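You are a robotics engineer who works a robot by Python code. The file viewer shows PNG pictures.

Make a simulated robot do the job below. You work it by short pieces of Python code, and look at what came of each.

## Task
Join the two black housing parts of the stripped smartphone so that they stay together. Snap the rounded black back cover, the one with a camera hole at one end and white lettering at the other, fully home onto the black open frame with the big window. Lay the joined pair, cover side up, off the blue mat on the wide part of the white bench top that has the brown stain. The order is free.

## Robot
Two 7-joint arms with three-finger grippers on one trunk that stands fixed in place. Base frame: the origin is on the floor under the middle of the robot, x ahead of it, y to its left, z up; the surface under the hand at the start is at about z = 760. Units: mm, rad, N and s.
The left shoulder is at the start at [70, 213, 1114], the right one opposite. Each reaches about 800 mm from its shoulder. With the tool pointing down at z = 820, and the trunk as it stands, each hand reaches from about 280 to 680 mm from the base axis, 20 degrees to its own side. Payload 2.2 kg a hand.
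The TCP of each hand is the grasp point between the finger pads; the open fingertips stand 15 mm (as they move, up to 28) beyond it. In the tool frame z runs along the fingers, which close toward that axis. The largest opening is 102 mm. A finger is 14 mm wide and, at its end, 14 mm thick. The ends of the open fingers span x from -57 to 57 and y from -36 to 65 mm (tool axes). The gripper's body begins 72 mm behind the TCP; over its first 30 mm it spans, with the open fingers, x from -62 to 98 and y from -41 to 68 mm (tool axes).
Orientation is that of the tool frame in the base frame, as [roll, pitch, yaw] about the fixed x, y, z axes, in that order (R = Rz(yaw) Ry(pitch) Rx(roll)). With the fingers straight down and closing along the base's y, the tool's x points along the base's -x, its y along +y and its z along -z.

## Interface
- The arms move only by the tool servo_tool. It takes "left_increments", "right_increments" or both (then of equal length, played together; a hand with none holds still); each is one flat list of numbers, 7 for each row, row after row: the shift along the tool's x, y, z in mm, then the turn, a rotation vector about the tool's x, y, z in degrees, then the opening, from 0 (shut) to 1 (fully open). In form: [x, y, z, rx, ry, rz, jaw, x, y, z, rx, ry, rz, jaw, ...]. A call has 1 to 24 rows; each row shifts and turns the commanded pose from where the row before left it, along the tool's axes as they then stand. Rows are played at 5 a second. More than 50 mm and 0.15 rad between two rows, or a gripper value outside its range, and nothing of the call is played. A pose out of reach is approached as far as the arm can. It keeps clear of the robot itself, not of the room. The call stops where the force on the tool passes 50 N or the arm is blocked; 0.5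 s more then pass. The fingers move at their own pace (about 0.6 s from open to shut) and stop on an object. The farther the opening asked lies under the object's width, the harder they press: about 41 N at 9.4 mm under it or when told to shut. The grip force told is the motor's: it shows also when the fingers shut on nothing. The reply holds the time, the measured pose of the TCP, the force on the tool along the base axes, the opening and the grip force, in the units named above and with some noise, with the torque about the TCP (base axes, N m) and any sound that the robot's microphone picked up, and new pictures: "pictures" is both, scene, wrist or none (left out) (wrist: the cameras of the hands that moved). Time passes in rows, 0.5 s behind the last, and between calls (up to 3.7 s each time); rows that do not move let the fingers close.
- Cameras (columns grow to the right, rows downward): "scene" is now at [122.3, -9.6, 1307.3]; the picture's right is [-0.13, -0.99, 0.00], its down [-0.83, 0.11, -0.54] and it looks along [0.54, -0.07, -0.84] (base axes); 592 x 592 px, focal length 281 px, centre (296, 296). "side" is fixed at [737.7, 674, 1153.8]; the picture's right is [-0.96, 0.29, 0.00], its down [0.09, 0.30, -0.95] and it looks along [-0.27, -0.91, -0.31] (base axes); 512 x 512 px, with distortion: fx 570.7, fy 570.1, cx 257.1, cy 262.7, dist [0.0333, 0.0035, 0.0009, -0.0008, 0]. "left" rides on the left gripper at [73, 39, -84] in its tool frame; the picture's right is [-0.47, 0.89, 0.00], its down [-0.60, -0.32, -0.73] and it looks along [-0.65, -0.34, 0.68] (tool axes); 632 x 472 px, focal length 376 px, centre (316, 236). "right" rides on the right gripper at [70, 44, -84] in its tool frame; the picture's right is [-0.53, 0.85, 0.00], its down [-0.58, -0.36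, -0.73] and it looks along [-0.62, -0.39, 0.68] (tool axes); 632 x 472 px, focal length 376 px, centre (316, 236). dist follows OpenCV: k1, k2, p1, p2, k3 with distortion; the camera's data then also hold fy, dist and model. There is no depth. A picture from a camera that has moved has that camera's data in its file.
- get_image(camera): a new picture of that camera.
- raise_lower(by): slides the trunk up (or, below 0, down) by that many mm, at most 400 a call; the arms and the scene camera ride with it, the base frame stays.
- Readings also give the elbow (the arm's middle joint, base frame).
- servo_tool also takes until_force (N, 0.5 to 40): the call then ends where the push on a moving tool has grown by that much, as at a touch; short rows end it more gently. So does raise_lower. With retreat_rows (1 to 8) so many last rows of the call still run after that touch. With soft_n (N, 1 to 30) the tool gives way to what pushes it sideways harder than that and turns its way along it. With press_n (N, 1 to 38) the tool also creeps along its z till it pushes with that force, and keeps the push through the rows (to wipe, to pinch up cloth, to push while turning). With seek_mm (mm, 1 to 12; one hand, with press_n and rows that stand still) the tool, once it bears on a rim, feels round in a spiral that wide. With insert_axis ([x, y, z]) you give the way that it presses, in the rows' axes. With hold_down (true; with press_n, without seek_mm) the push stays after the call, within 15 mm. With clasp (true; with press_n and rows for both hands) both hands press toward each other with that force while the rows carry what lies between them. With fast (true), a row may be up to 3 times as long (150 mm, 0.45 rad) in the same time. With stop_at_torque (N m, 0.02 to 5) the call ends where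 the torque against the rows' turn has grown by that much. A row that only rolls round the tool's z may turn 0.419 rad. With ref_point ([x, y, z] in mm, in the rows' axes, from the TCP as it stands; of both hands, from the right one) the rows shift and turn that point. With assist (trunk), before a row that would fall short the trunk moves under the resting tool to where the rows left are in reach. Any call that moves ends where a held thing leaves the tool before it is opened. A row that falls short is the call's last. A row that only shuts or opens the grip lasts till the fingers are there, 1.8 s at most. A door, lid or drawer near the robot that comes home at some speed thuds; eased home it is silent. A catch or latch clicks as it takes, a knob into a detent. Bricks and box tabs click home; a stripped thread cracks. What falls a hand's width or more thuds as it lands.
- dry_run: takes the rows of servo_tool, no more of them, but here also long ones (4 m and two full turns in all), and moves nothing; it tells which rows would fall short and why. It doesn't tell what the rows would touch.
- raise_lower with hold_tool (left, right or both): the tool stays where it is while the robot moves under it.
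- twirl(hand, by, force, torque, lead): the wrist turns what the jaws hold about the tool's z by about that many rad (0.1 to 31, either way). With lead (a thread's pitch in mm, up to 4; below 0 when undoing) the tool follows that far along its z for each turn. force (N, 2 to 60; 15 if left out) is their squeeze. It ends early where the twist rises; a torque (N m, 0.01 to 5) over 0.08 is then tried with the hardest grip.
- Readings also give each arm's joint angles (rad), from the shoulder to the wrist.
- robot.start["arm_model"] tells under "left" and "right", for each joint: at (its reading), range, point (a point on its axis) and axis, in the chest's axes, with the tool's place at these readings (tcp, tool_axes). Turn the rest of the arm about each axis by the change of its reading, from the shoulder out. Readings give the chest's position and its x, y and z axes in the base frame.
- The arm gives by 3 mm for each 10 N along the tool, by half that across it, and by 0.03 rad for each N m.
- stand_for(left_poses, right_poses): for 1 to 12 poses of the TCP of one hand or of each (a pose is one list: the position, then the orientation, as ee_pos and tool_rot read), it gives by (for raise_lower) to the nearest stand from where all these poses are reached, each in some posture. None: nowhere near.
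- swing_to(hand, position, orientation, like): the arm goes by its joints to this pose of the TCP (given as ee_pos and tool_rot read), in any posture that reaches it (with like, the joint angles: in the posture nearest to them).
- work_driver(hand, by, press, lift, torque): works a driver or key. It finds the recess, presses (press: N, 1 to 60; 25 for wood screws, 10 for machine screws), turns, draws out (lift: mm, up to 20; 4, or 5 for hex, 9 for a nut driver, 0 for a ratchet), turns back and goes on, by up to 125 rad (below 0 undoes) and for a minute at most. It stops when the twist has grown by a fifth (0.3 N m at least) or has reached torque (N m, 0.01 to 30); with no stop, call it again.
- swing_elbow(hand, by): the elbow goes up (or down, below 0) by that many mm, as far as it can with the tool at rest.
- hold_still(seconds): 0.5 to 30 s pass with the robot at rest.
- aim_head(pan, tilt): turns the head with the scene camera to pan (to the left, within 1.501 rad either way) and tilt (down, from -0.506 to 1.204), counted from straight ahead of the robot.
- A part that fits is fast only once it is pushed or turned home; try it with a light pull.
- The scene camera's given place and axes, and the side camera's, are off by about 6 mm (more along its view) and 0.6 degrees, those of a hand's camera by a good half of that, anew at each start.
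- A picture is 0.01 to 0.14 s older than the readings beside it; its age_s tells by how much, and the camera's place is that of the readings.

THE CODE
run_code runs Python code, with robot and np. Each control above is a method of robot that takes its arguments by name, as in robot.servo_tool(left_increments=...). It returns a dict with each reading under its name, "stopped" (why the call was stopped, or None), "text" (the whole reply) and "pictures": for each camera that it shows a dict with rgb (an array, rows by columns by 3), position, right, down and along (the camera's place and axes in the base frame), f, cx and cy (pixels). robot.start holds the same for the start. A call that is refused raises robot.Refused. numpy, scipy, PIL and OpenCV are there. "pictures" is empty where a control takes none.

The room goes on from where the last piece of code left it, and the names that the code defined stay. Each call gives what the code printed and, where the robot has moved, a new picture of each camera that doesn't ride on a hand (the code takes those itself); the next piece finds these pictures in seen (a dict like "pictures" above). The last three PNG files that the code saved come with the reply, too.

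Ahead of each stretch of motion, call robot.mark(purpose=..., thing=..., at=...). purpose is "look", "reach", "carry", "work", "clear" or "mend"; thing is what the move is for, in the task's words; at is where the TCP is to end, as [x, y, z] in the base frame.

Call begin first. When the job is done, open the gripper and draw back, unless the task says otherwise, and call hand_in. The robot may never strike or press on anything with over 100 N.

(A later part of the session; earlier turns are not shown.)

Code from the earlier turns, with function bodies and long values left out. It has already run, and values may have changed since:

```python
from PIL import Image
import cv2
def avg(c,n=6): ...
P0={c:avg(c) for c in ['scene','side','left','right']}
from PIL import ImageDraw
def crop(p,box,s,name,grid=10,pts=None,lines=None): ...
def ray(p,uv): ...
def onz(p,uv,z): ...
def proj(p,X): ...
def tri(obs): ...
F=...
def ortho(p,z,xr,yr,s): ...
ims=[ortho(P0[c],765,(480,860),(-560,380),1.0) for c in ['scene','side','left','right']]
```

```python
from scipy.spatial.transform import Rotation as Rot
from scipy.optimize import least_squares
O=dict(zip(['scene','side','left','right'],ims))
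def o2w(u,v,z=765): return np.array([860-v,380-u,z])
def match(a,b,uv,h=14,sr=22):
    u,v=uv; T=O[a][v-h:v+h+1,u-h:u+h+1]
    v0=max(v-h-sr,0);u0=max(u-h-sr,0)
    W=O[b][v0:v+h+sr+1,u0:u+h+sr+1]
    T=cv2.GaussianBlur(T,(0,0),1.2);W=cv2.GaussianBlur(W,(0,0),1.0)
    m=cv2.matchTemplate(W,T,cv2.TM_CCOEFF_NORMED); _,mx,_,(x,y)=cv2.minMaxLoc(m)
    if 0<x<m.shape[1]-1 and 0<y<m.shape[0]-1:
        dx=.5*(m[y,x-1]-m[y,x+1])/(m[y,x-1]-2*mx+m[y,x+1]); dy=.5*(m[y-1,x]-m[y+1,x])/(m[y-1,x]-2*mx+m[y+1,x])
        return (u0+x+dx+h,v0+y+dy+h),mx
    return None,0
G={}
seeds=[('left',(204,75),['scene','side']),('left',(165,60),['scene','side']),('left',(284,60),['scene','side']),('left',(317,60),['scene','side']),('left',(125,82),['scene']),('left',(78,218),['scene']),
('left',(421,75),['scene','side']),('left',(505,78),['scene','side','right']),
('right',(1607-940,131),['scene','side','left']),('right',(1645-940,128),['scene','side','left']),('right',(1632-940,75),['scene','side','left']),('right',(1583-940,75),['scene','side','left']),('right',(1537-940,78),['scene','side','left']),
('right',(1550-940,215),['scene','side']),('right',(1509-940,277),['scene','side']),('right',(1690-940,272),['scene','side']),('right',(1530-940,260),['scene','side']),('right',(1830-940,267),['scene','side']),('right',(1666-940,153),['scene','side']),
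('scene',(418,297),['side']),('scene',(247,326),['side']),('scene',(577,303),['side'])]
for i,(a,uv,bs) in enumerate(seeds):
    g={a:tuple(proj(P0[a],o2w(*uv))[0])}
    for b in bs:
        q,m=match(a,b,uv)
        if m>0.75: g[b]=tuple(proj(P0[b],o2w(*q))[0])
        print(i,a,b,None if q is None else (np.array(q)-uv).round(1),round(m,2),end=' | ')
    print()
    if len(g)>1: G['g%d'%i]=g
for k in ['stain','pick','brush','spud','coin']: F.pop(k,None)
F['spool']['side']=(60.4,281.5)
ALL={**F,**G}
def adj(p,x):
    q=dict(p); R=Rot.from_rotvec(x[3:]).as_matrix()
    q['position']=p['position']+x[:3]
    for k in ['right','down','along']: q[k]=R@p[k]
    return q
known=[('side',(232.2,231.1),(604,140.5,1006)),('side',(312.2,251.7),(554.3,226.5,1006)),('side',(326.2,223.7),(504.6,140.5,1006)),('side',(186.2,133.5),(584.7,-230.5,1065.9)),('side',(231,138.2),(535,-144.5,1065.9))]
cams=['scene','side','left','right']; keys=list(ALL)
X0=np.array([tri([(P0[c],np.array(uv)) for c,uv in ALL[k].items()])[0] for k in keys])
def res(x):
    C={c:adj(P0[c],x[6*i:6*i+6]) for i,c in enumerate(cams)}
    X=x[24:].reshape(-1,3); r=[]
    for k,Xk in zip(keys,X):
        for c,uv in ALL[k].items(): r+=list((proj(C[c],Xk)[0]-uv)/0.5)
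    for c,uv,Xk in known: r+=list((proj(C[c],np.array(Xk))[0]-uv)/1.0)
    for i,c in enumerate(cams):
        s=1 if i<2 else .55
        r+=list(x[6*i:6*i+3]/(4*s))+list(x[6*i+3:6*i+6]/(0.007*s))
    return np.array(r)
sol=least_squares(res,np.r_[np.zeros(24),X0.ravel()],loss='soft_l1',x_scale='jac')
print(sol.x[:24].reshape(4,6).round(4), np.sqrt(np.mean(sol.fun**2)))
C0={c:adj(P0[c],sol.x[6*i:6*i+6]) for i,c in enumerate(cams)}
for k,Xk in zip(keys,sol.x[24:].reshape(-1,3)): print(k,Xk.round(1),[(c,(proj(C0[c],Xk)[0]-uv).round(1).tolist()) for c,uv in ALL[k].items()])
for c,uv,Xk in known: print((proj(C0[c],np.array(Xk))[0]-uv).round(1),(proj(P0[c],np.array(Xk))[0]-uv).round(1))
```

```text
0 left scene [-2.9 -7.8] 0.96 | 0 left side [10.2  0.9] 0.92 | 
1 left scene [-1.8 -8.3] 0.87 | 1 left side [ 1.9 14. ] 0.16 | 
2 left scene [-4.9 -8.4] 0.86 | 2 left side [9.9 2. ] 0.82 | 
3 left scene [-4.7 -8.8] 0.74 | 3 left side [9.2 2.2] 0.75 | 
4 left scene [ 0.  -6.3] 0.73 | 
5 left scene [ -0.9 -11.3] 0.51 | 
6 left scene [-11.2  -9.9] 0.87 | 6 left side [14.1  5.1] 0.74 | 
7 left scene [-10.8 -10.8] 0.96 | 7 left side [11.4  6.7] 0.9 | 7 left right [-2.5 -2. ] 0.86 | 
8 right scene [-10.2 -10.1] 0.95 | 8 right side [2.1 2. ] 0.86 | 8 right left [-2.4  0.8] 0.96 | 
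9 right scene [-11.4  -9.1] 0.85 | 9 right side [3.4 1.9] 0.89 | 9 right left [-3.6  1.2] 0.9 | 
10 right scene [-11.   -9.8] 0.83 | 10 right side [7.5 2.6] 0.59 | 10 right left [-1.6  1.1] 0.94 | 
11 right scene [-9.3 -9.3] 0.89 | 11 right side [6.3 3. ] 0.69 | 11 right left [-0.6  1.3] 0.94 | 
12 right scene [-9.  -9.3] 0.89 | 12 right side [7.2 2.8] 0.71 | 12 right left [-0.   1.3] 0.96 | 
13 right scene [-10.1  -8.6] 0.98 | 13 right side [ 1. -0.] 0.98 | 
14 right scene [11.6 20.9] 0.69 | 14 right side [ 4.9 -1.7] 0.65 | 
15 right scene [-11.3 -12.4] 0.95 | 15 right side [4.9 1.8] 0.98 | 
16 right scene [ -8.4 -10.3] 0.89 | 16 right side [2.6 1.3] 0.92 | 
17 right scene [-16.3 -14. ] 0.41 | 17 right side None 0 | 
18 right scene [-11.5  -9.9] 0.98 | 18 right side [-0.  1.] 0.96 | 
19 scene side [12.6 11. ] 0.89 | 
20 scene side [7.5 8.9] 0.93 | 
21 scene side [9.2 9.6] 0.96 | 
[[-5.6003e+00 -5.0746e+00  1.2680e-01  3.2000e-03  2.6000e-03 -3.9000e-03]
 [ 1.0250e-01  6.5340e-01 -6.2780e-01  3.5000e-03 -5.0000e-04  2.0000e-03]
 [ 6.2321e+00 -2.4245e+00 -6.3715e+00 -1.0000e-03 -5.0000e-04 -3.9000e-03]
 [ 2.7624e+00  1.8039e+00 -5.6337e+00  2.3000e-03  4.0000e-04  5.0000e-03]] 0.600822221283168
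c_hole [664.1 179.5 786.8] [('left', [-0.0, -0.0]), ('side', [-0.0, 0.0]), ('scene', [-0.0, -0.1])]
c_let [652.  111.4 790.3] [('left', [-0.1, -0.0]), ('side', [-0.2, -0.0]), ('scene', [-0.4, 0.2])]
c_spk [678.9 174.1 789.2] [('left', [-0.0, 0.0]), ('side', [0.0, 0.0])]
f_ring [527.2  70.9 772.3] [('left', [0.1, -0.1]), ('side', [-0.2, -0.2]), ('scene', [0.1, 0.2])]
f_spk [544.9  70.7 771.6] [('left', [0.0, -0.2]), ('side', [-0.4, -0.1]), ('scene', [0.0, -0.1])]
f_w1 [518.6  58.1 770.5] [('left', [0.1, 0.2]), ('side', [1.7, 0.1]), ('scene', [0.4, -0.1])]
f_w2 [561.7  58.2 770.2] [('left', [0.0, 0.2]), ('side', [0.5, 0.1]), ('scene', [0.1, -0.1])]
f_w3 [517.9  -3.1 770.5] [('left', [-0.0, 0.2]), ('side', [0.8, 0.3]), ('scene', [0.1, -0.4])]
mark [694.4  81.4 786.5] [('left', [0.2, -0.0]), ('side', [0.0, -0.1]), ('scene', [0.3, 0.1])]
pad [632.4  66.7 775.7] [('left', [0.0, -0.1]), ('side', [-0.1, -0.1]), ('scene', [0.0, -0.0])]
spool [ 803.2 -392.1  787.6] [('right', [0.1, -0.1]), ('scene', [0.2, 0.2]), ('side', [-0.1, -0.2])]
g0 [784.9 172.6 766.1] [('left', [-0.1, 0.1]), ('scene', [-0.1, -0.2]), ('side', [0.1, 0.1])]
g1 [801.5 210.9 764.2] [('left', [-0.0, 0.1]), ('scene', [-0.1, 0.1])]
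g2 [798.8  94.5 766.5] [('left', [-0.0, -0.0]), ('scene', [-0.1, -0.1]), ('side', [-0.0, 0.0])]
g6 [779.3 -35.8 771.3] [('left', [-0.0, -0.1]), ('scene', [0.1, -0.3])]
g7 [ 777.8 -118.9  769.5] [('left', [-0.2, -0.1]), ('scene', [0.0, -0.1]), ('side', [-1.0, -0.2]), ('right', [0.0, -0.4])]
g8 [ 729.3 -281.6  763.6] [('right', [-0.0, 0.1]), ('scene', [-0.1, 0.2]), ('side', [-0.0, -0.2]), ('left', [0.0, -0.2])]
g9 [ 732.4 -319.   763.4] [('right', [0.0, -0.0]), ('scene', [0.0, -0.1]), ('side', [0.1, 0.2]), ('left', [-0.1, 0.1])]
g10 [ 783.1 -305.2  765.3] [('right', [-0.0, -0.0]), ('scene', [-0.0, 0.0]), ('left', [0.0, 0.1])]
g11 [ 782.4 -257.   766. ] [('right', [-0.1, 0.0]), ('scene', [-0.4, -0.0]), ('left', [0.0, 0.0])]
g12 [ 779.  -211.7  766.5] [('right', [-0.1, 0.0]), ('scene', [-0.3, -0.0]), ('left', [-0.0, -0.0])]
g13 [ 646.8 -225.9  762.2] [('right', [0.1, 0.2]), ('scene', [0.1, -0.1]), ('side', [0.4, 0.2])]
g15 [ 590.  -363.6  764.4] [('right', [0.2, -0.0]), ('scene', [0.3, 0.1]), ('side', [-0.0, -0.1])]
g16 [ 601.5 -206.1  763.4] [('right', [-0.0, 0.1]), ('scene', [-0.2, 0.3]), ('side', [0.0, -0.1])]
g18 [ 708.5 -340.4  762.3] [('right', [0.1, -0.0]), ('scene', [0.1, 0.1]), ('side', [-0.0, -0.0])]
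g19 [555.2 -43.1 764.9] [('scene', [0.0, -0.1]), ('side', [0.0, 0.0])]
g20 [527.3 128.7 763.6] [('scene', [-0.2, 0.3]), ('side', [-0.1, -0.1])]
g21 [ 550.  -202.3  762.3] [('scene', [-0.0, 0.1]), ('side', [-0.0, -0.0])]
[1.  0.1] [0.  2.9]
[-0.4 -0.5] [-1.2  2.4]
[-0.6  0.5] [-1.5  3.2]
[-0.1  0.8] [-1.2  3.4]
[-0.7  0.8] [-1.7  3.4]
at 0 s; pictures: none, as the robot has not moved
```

```python
from scipy.spatial import ConvexHull
def rr(Lx,W,r,z,n=8):
    pts=[]
    for sx,sy,a0 in [(1,1,0),(-1,1,90),(-1,-1,180),(1,-1,270)]:
        for a in np.radians(a0+np.linspace(0,90,n)):
            pts.append([sx*(Lx/2-r)+r*np.cos(a),sy*(W/2-r)+r*np.sin(a),z])
    return np.array(pts)
def body(Lx,W,r,h,e=4,ez=3):
    ls=[rr(Lx,W,r,-h)]
    for a in np.radians([0,30,60,90]):
        i=e*(1-np.cos(a)); ls.append(rr(Lx-2*i,W-2*i,max(r-i,.5),-ez+ez*np.sin(a)))
    return np.vstack(ls)
def hulld(uv,q):
    H=ConvexHull(uv); return (np.asarray(q)@H.equations[:,:2].T+H.equations[:,2]).max(1)
def hull(uv):
    H=ConvexHull(uv); v=list(H.vertices); return uv[v+v[:1]]
def unz(pts,box,s): return np.array(pts)/s+np.array(box[:2])-.5
sil={'left':unz([(470,340),(600,320),(760,298),(900,280),(960,285),(990,315),(999,380),(997,450),(994,540),(975,578),(930,593),(780,610),(650,625),(530,638),(480,630),(460,595),(445,510),(430,420),(432,375)],(200,30),5),
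'side':unz([(565,400),(552,470),(520,580),(500,660),(485,700),(430,715),(330,705),(220,688),(165,662),(155,630),(180,550),(240,400),(275,330),(310,310),(400,320),(500,335),(550,355)],(120,350),6),
'scene':unz([(330,234),(190,275),(168,350),(185,383),(440,418),(505,385)],(170,200),9)}
XB=dict(zip(keys,sol.x[24:].reshape(-1,3)))
def pose(x): return x[:3],Rot.from_euler('xyz',x[3:6]).as_matrix()
def rc(x):
    t,R=pose(x); B=body(*x[6:10])@R.T+t; r=[]
    for c in sil: r+=list(hulld(proj(C0[c],B),sil[c])/.6)
    for k in ['c_hole','c_let','c_spk']: r.append((XB[k]-t)@R[:,2]/.6)
    return np.array(r)
sc=least_squares(rc,[664,140,789,0,0,1.18,104,58,11,7],x_scale='jac',loss='soft_l1'); print(sc.x.round(3),np.degrees(sc.x[3:6]),sc.fun.round(1))
tc,Rc=pose(sc.x)
for k in ['c_hole','c_let','c_spk']: print(k,((XB[k]-tc)@Rc).round(1))
silf={'left':unz([(88,330),(110,285),(200,220),(350,110),(480,10),(812,5),(900,140),(975,260),(988,320),(950,400),(800,495),(650,580),(500,668),(110,410)],(90,0),7),
'side':unz([(695,125),(715,97),(800,80),(880,67),(920,78),(980,170),(1045,275),(1035,308),(940,328),(840,343),(795,328),(745,235)],(120,350),6),
'scene':unz([(561,680),(562,620),(590,594),(700,581),(800,570),(900,560),(930,585),(942,690),(920,728),(800,742),(600,760),(570,742)],(170,200),9)}
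def rf(x):
    t,R=pose(x); B=body(*x[6:10],e=1.5,ez=1.5)@R.T+t; r=[]
    for c in silf: r+=list(hulld(proj(C0[c],B),silf[c])/.6)
    for k in ['f_ring','f_spk','f_w3']: r.append((XB[k]-t)@R[:,2]/.8)
    return np.array(r)
sf=least_squares(rf,[540,35,771,0,0,1.57,102,56,10,7],x_scale='jac',loss='soft_l1'); print(sf.x.round(3),np.degrees(sf.x[3:6]),sf.fun.round(1))
tf,Rf=pose(sf.x)
for k in ['f_ring','f_spk','f_w1','f_w2','f_w3']: print(k,((XB[k]-tf)@Rf).round(1))
Bc=body(*sc.x[6:10])@Rc.T+tc; Bf=body(*sf.x[6:10],e=1.5,ez=1.5)@Rf.T+tf
crop(C0['left'],(90,0,450,220),3.5,'a.png',lines=[hull(proj(C0['left'],B)) for B in (Bc,Bf)])
crop(C0['side'],(120,350,310,500),6,'b.png',lines=[hull(proj(C0['side'],B)) for B in (Bc,Bf)])
```

```text
[ 6.63376e+02  1.40436e+02  7.89235e+02 -1.29000e-01  1.90000e-02
  1.20800e+00  1.02508e+02  5.81290e+01  1.17400e+01  7.82200e+00] [-7.38597872  1.07212504 69.1853293 ] [-0.6  0.1  0.6  0.6 -0.5 -0.1  0.4  0.1 -0.   0.9 -0.5 -0.5 -0.5 -0.7
  1.1  0.2 -0.  -0.5  0.2  0.   1.  -0.2 -0.1  0.4 -0.8  0.3  0.3 -0.2
  0.4  0.6  0.8 -0.4  0.2 -0.2 -0.1 -1.  -1.7 -1.1 -2.6 -0.3 -1.6 -0.
 -0.   0.8  0.5]
c_hole [36.8 13.3 -0. ]
c_let [-31.1   0.2   0.5]
c_spk [37.  -2.7  0.3]
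[ 5.39670e+02  3.50060e+01  7.70905e+02  2.00000e-02 -1.30000e-02
  1.56800e+00  1.02469e+02  5.66600e+01  1.25070e+01  6.69000e+00] [ 1.14078271 -0.75335109 89.85055578] [ 0.2  0.2 -0.8 -0.1  1.4  0.3  0.2 -0.2  0.2  0.3  1.2  0.4  0.3  0.3
 -1.1 -0.6 -0.2  0.4  0.2 -1.2  0.   1.2  0.3  0.  -0.6 -1.3 -1.6 -1.7
 -1.4 -1.1 -0.9 -0.3 -0.1 -0.2 -0.1 -0.4 -0.8 -1.8  0.9  0.4 -0.5]
f_ring [35.9 12.6  0.7]
f_spk [35.7 -5.1  0.3]
f_w1 [23.  21.1 -1.1]
f_w2 [ 23.3 -22.   -0.6]
f_w3 [-38.1  21.7  -0.4]
at 0 s; pictures: a.png, b.png
```

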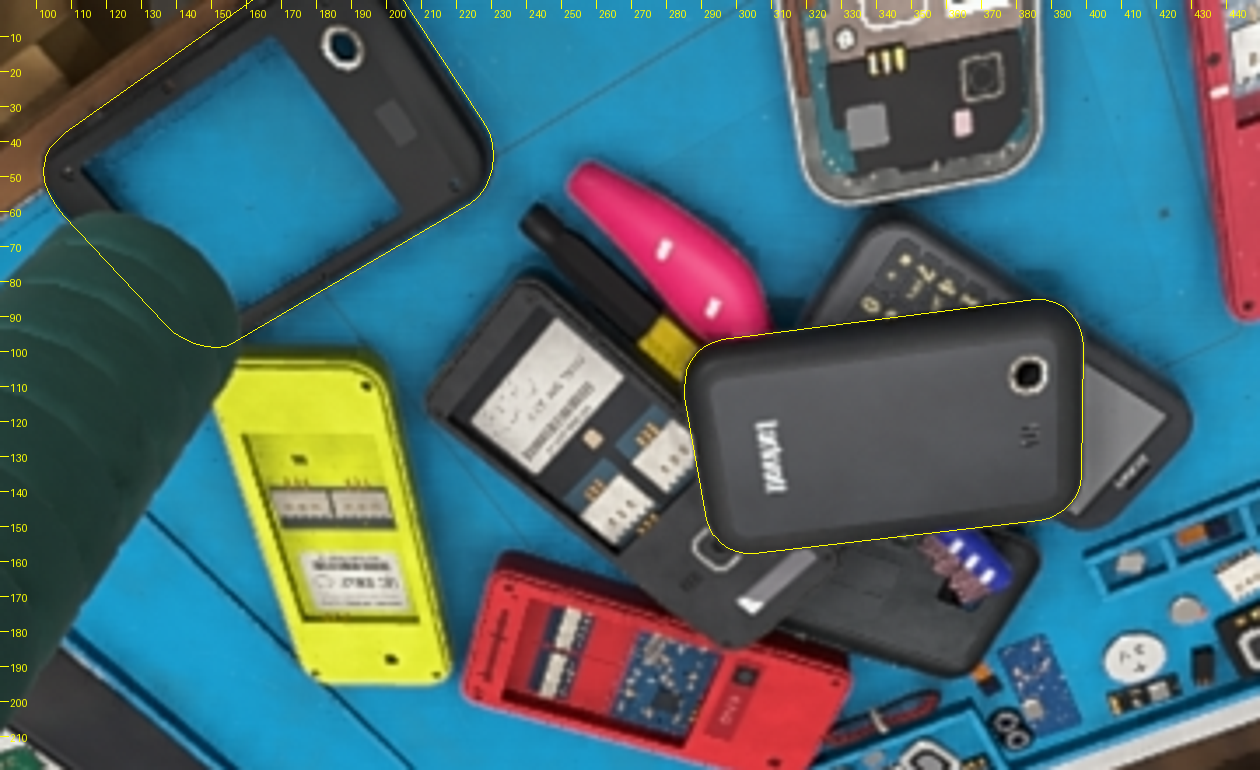

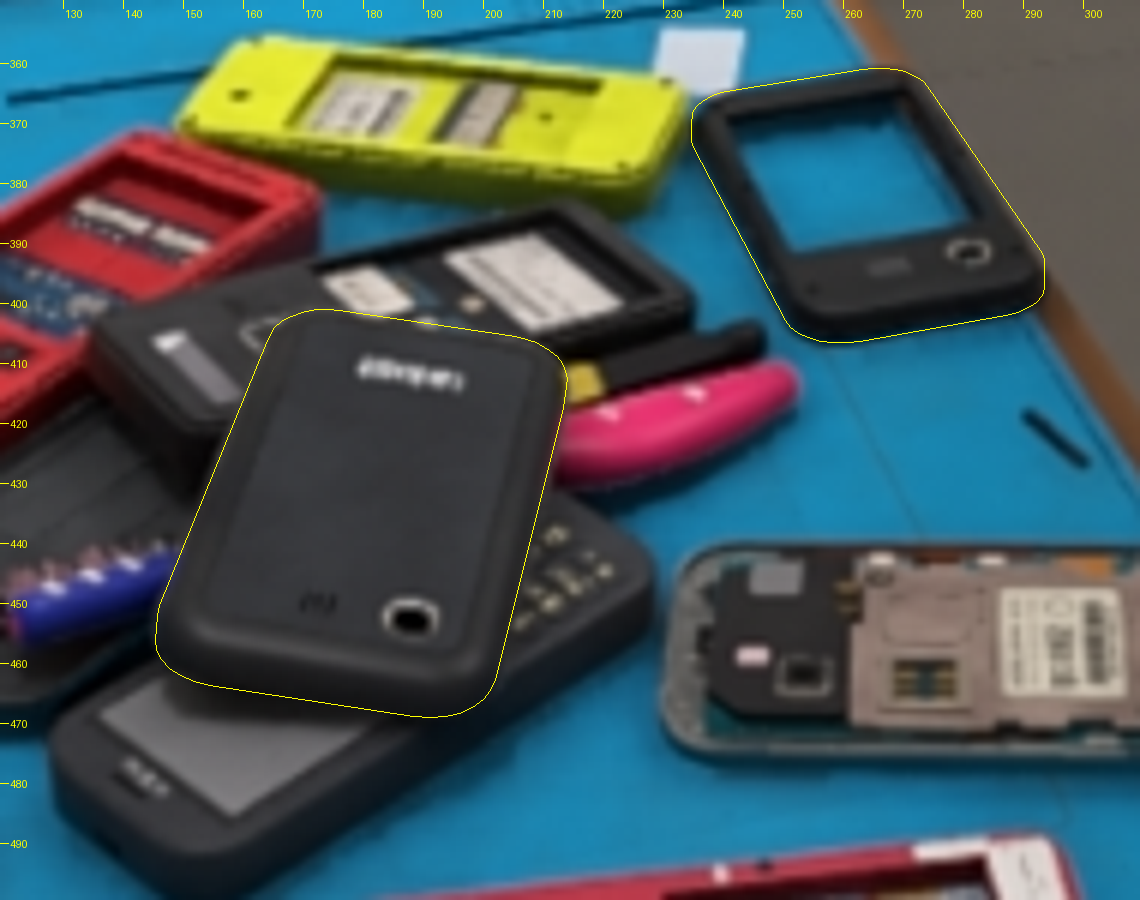

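```python
def RT(r,h): return np.array(r[h+'_ee_pos'],float),Rot.from_euler('xyz',r[h+'_tool_rot']).as_matrix()
def rows_from(p0,R0,poses):
    out=[];p,R=np.array(p0,float),R0
    for q,Q,j in poses:
        out+=list(R.T@(q-p))+list(np.degrees(Rot.from_matrix(R.T@Q).as_rotvec()))+[float(j)]
        p,R=q,Q
    return [float(v) for v in out]
def path(p0,R0,p1,R1,n,j0,j1=None,via=(),ease=True):
    j1=j0 if j1 is None else j1
    w=Rot.from_matrix(R0.T@R1).as_rotvec(); out=[]
    for i in range(1,n+1):
        s=i/n
        if ease: s=s*s*(3-2*s)
        c=[np.array(v,float) for v in (p0,*via,p1)]
        while len(c)>1: c=[a*(1-s)+b*s for a,b in zip(c,c[1:])]
        out.append((c[0],R0@Rot.from_rotvec(w*s).as_matrix(),j0+(j1-j0)*s))
    return out
def show(r,h):
    print({k.replace(h+'_',''):v for k,v in r.items() if k.startswith(h) or k in('stopped','time','chest position') or 'sound' in k})
# tool in part frame: the finger at 210 deg is the lone one, on the far side
Rg=np.diag([1,-1,-1.])@Rot.from_euler('z',-120,degrees=True).as_matrix()
fd=np.array([[np.cos(a),np.sin(a),0] for a in np.radians([90,210,330])])
print((fd@Rg.T).round(2))
Rgr=Rc@Rg; pg=tc+Rc@np.array([0,12,13.2])
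print(pg,Rot.from_matrix(Rgr).as_euler('xyz'))
p0,R0=RT(robot.start,'left')
ph=pg+Rc[:,2]*80
print(robot.dry_run(left_increments=rows_from(p0,R0,[(ph,Rgr,1),(pg,Rgr,1),(ph,Rgr,1),(tf+[-12,0,40],Rot.from_euler('z',90,degrees=True).as_matrix()@Rg,1)]))['text'])
def fingers(p,R,rad,z):
    a=np.linspace(0,2*np.pi,25); c=np.stack([7*np.cos(a),7*np.sin(a),np.full(25,z)],1)
    return [(c+d*rad)@R.T+p for d in fd]
def orthoimg(p,z,xr,yr,s,lines=()):
    im=Image.fromarray(ortho(p,z,xr,yr,s)); d=ImageDraw.Draw(im)
    for Ln in lines: d.line([((yr[1]-q[1])*s,(xr[1]-q[0])*s) for q in Ln],fill=(255,255,0))
    for x in range((xr[0]//20+1)*20,xr[1],20): d.text((0,(xr[1]-x)*s-5),'- %d'%x,fill=(255,0,0))
    for y in range((yr[0]//20+1)*20,yr[1],20): d.text(((yr[1]-y)*s,0),'|%d'%y,fill=(255,0,0))
    return np.array(im)
ln=fingers(pg,Rgr,48,21)+fingers(pg,Rgr,57,15)
Image.fromarray(np.hstack([orthoimg(C0[c],778,(580,750),(60,230),4,ln) for c in ['left','side']])).save('a.png')
crop(P0['left'],(0,0,632,472),2.2,'b.png',grid=20,lines=[proj(C0['left'],f) for f in fingers(p0,R0,57,15)]+[proj(P0['left'],f)[::3] for f in fingers(p0,R0,57,15)])
```

```text
[[ 0.87  0.5   0.  ]
 [-0.   -1.    0.  ]
 [-0.87  0.5   0.  ]]
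[650.74306389 145.46973133 800.78055373] [-3.06061323  0.10213255 -2.97592945]
every row is in reach
at 0 s; pictures: scene, side, a.png, b.png
```

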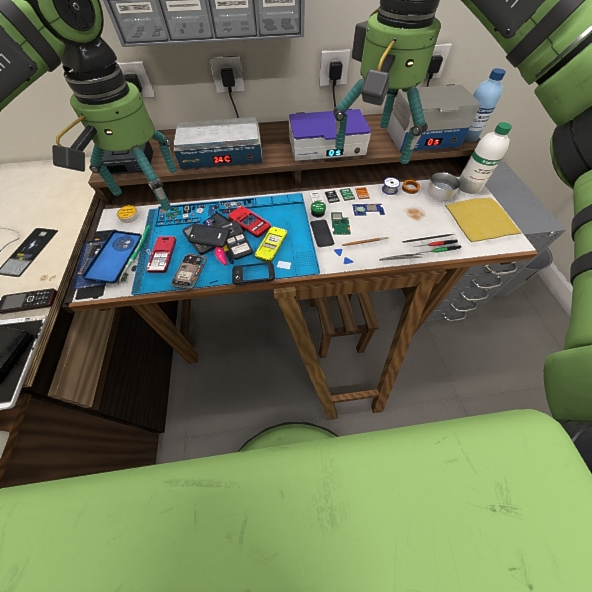

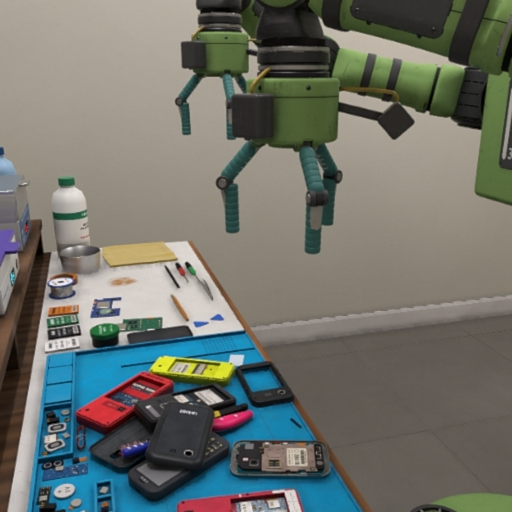

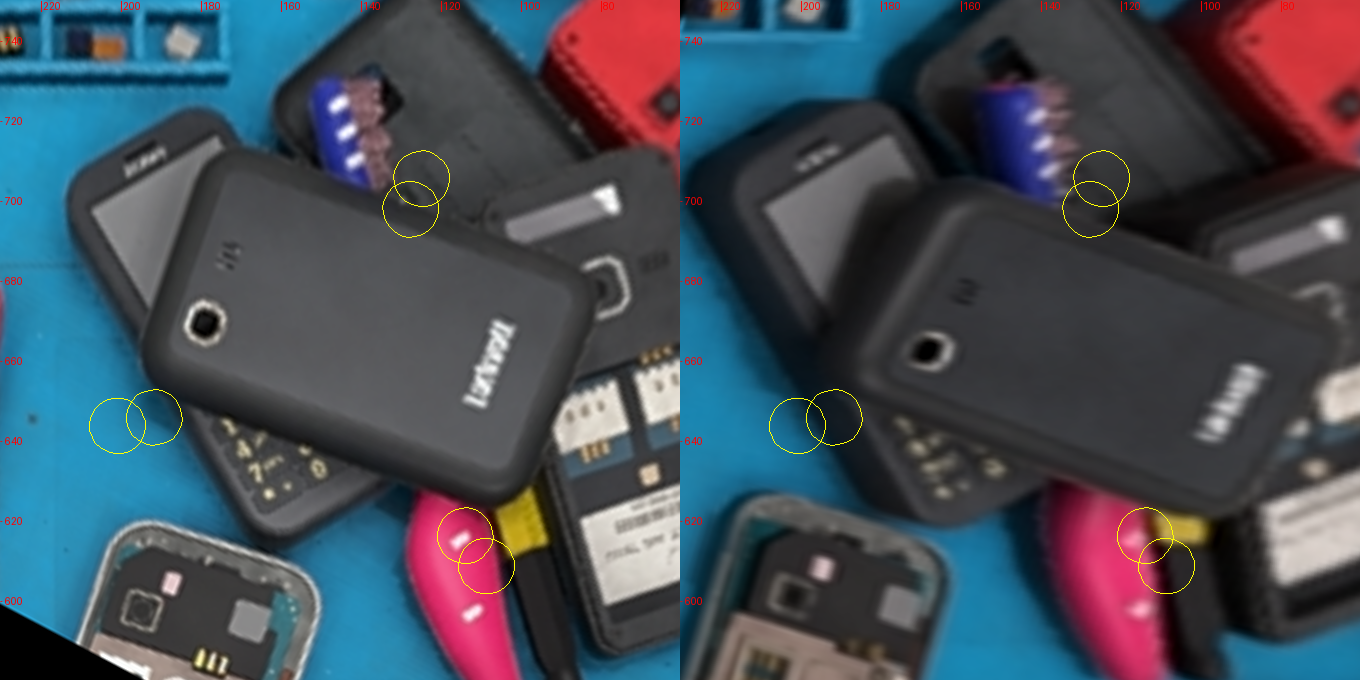

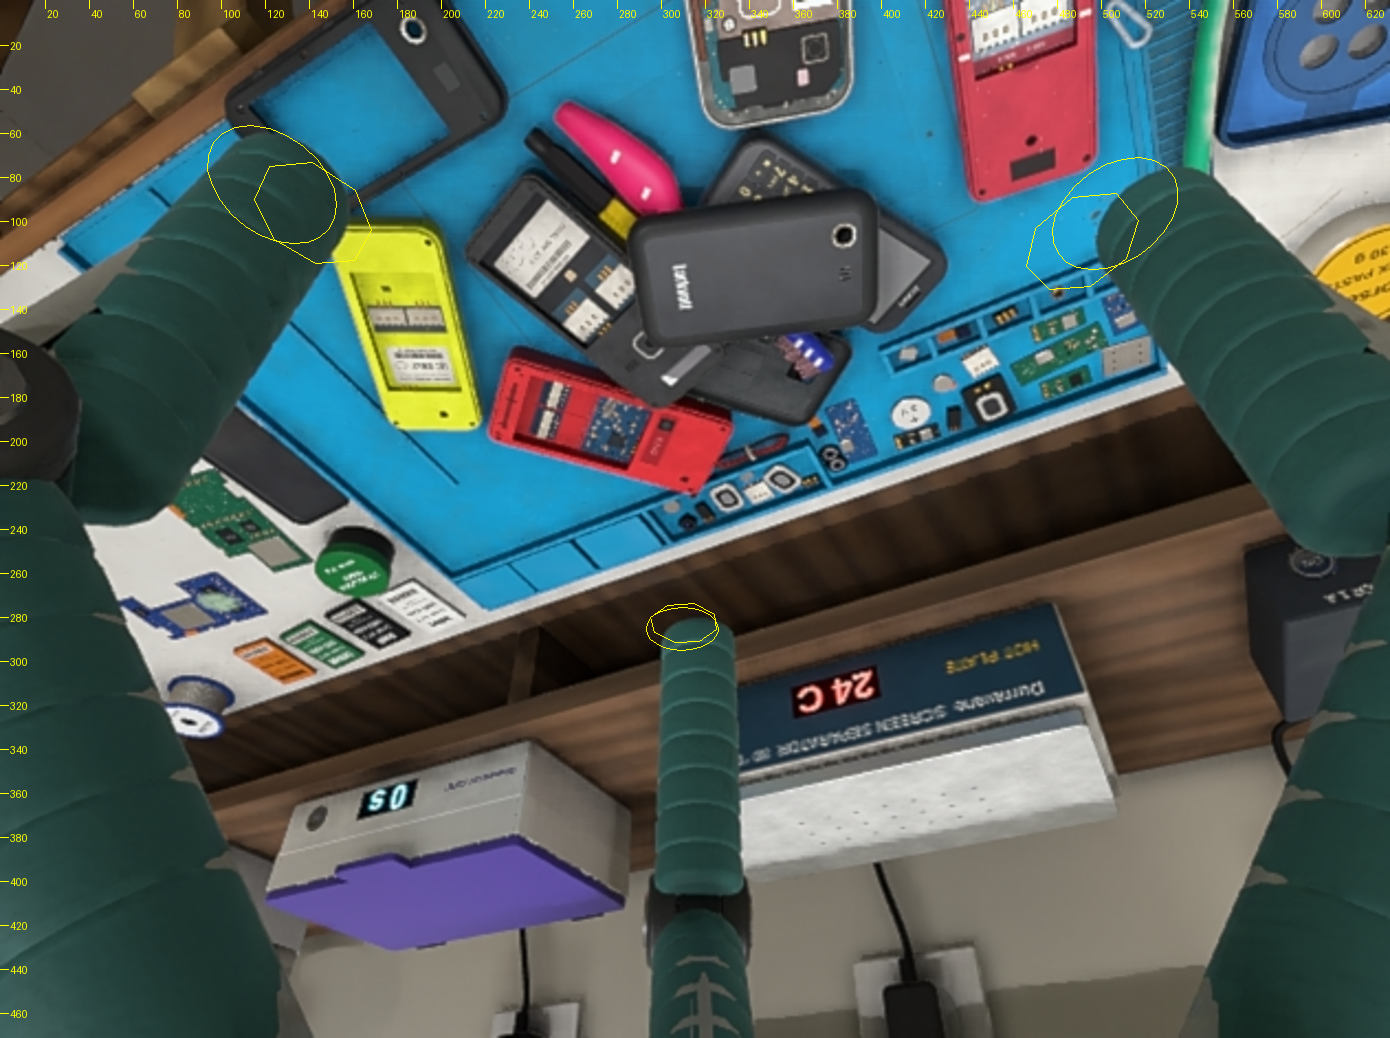

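```python
robot.mark(purpose='reach',thing='black back cover',at=pg.round(1).tolist())
ph=pg+Rc[:,2]*45
rows=rows_from(p0,R0,path(p0,R0,ph,Rgr,10,1,via=[ph+Rc[:,2]*70]))
r=robot.servo_tool(left_increments=rows); show(r,'left'); print(r['text'])
print(ph,Rot.from_matrix(Rgr).as_euler('xyz'))
P1={c:avg(c) for c in ['scene','side','left']}; r1=r
print(robot.get_image(camera='left').keys())
print({k:v for k,v in P1['left'].items() if k!='rgb'})
crop(P1['left'],(0,0,632,472),2.2,'a.png',grid=20)
```

```text
{'stopped': None, 'time': 2.4, 'ee_pos': [646.3, 147.7, 845.8], 'tool_rot': [-3.062, 0.096, -2.979], 'ft_force': [0.5, -0.1, 0.2], 'moment': [-0.03, -0.06, -0.02], 'finger_gap': 99.7, 'grip_force': 0.1, 'joint angles': [1.456, 0.284, -1.538, 0.787, -1.648, 1.368, -2.48], 'elbow': [366.1, 269.5, 1082.2], "left joints allow a turn about the tool's z of": [0.524, -5.411], 'chest position': [0.6, -1.3, 1113.6]}
time: 2.4
left_ee_pos: [646.3, 147.7, 845.8]
left_tool_rot: [-3.062, 0.096, -2.979]
left_ft_force: [0.5, -0.1, 0.2]
left_moment: [-0.03, -0.06, -0.02]
left_finger_gap: 99.7
left_grip_force: 0.1
left_joint angles: [1.456, 0.284, -1.538, 0.787, -1.648, 1.368, -2.48]
left_elbow: [366.1, 269.5, 1082.2]
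right_ee_pos: [535.1, -201.8, 1080.9]
right_tool_rot: [3.141, 0.0, -3.139]
right_ft_force: [-0.2, 0.2, -0.3]
right_moment: [0.0, 0.02, 0.03]
right_finger_gap: 99.8
right_grip_force: 0.0
right_joint angles: [1.766, 0.574, -1.269, 1.29, -1.518, 2.005, -2.388]
right_elbow: [329.9, -354.2, 1170.9]
left joints allow a turn about the tool's z of: [0.524, -5.411]
trunk travel left (down, up): [-652.0, 288.0]
chest position: [0.6, -1.3, 1113.6]
chest axes: [[1.0, 0.0, 0.0], [0.0, 1.0, 0.0], [0.0, 0.0, 1.0]]
head pan, tilt: [-0.131, 1.0]
[645.63245225 148.30587995 845.39936041] [-3.06061323  0.10213255 -2.97592945]
dict_keys(['stopped', 'text', 'taken', 'pictures'])
{'position': array([558.9, 179.8, 919.1]), 'right': array([ 0.3201,  0.947 , -0.0254]), 'down': array([ 0.5629, -0.1686,  0.8091]), 'along': array([ 0.762 , -0.2734, -0.5871]), 'f': 376.4, 'cx': 316.0, 'cy': 236.0, 'age_s': 0.021}
at 2 s; pictures: scene, side, a.png
```

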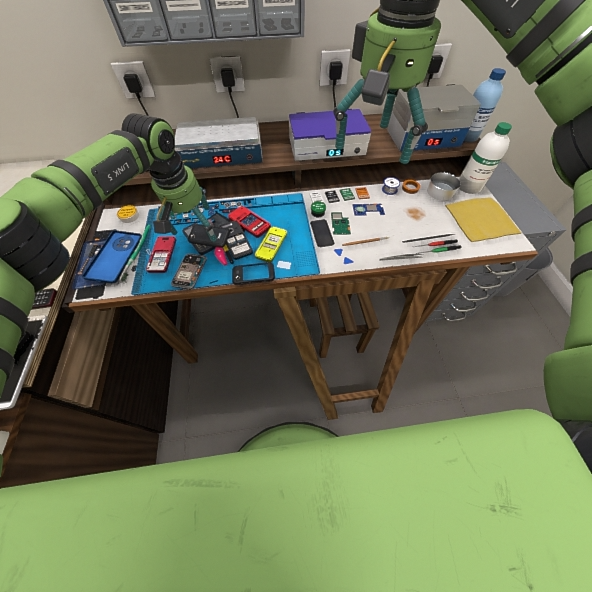

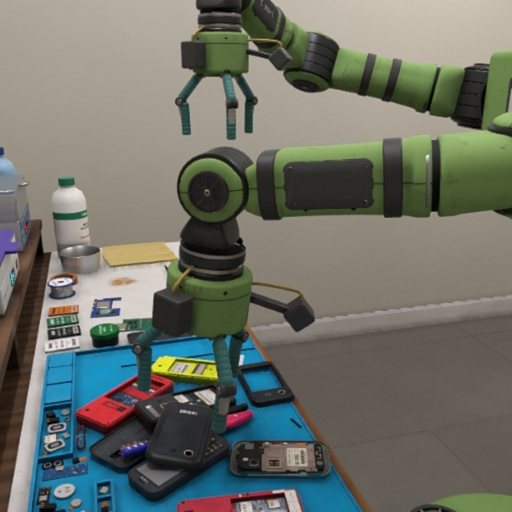

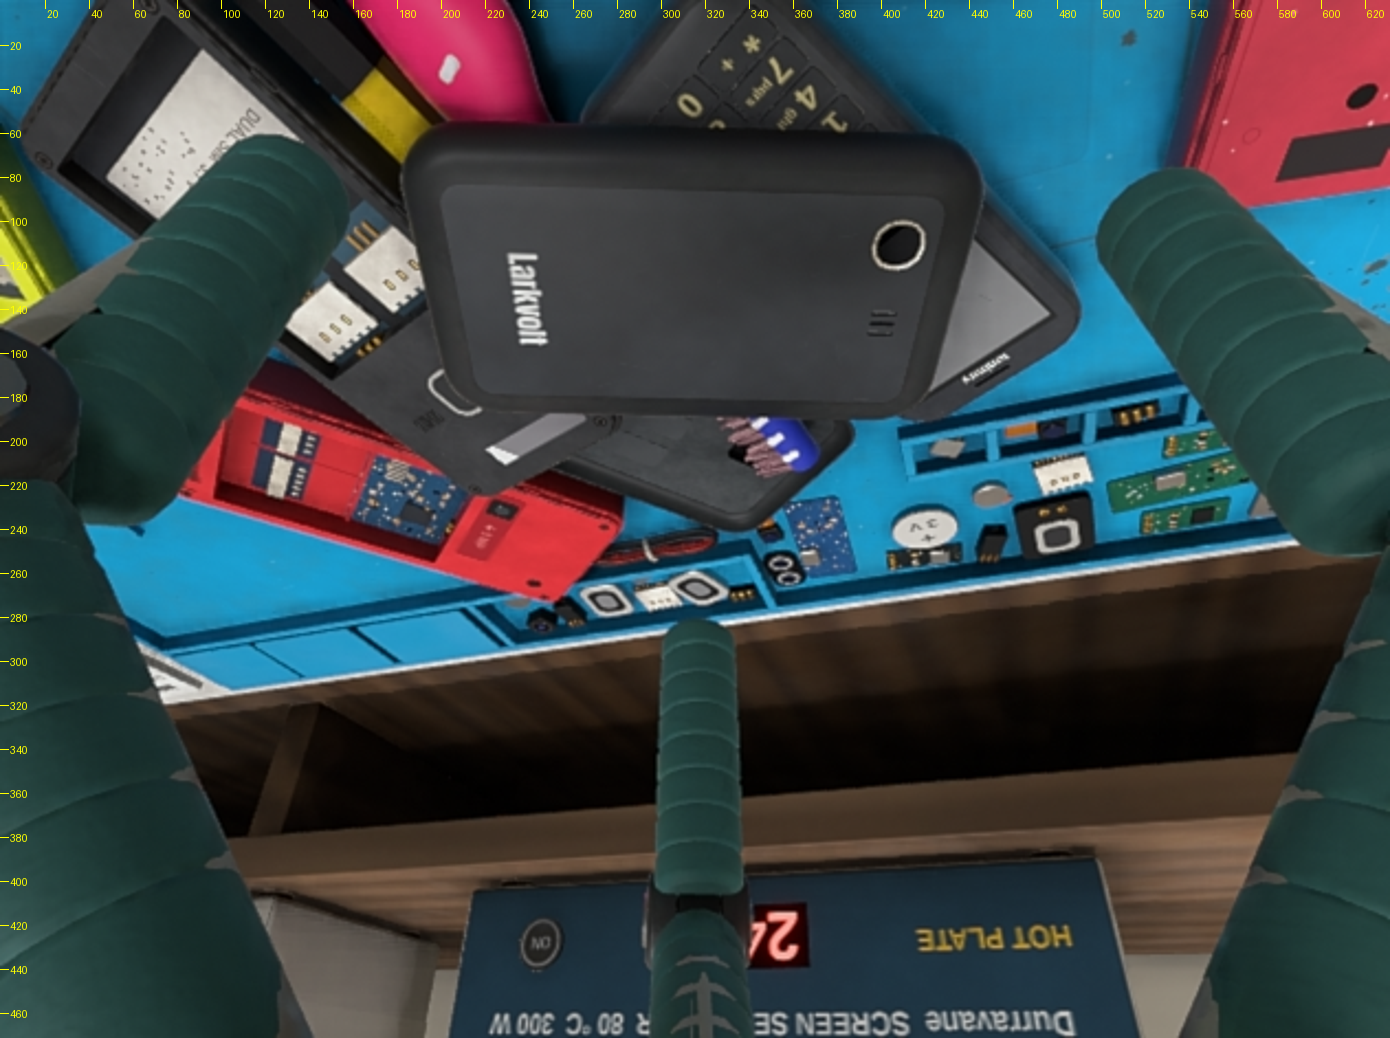

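```python
def gam(p,g=0.6):
    q=dict(p); q['rgb']=(255*(p['rgb']/255.)**g).astype(np.uint8); return q
crop(gam(P1['left']),(160,20,480,250),4.5,'a.png',grid=20,lines=[hull(proj(P1['left'],Bc))[:1]])
crop(P1['side'],(120,320,280,450),8,'b.png')
```

```text
at 2 s; pictures: a.png, b.png
```

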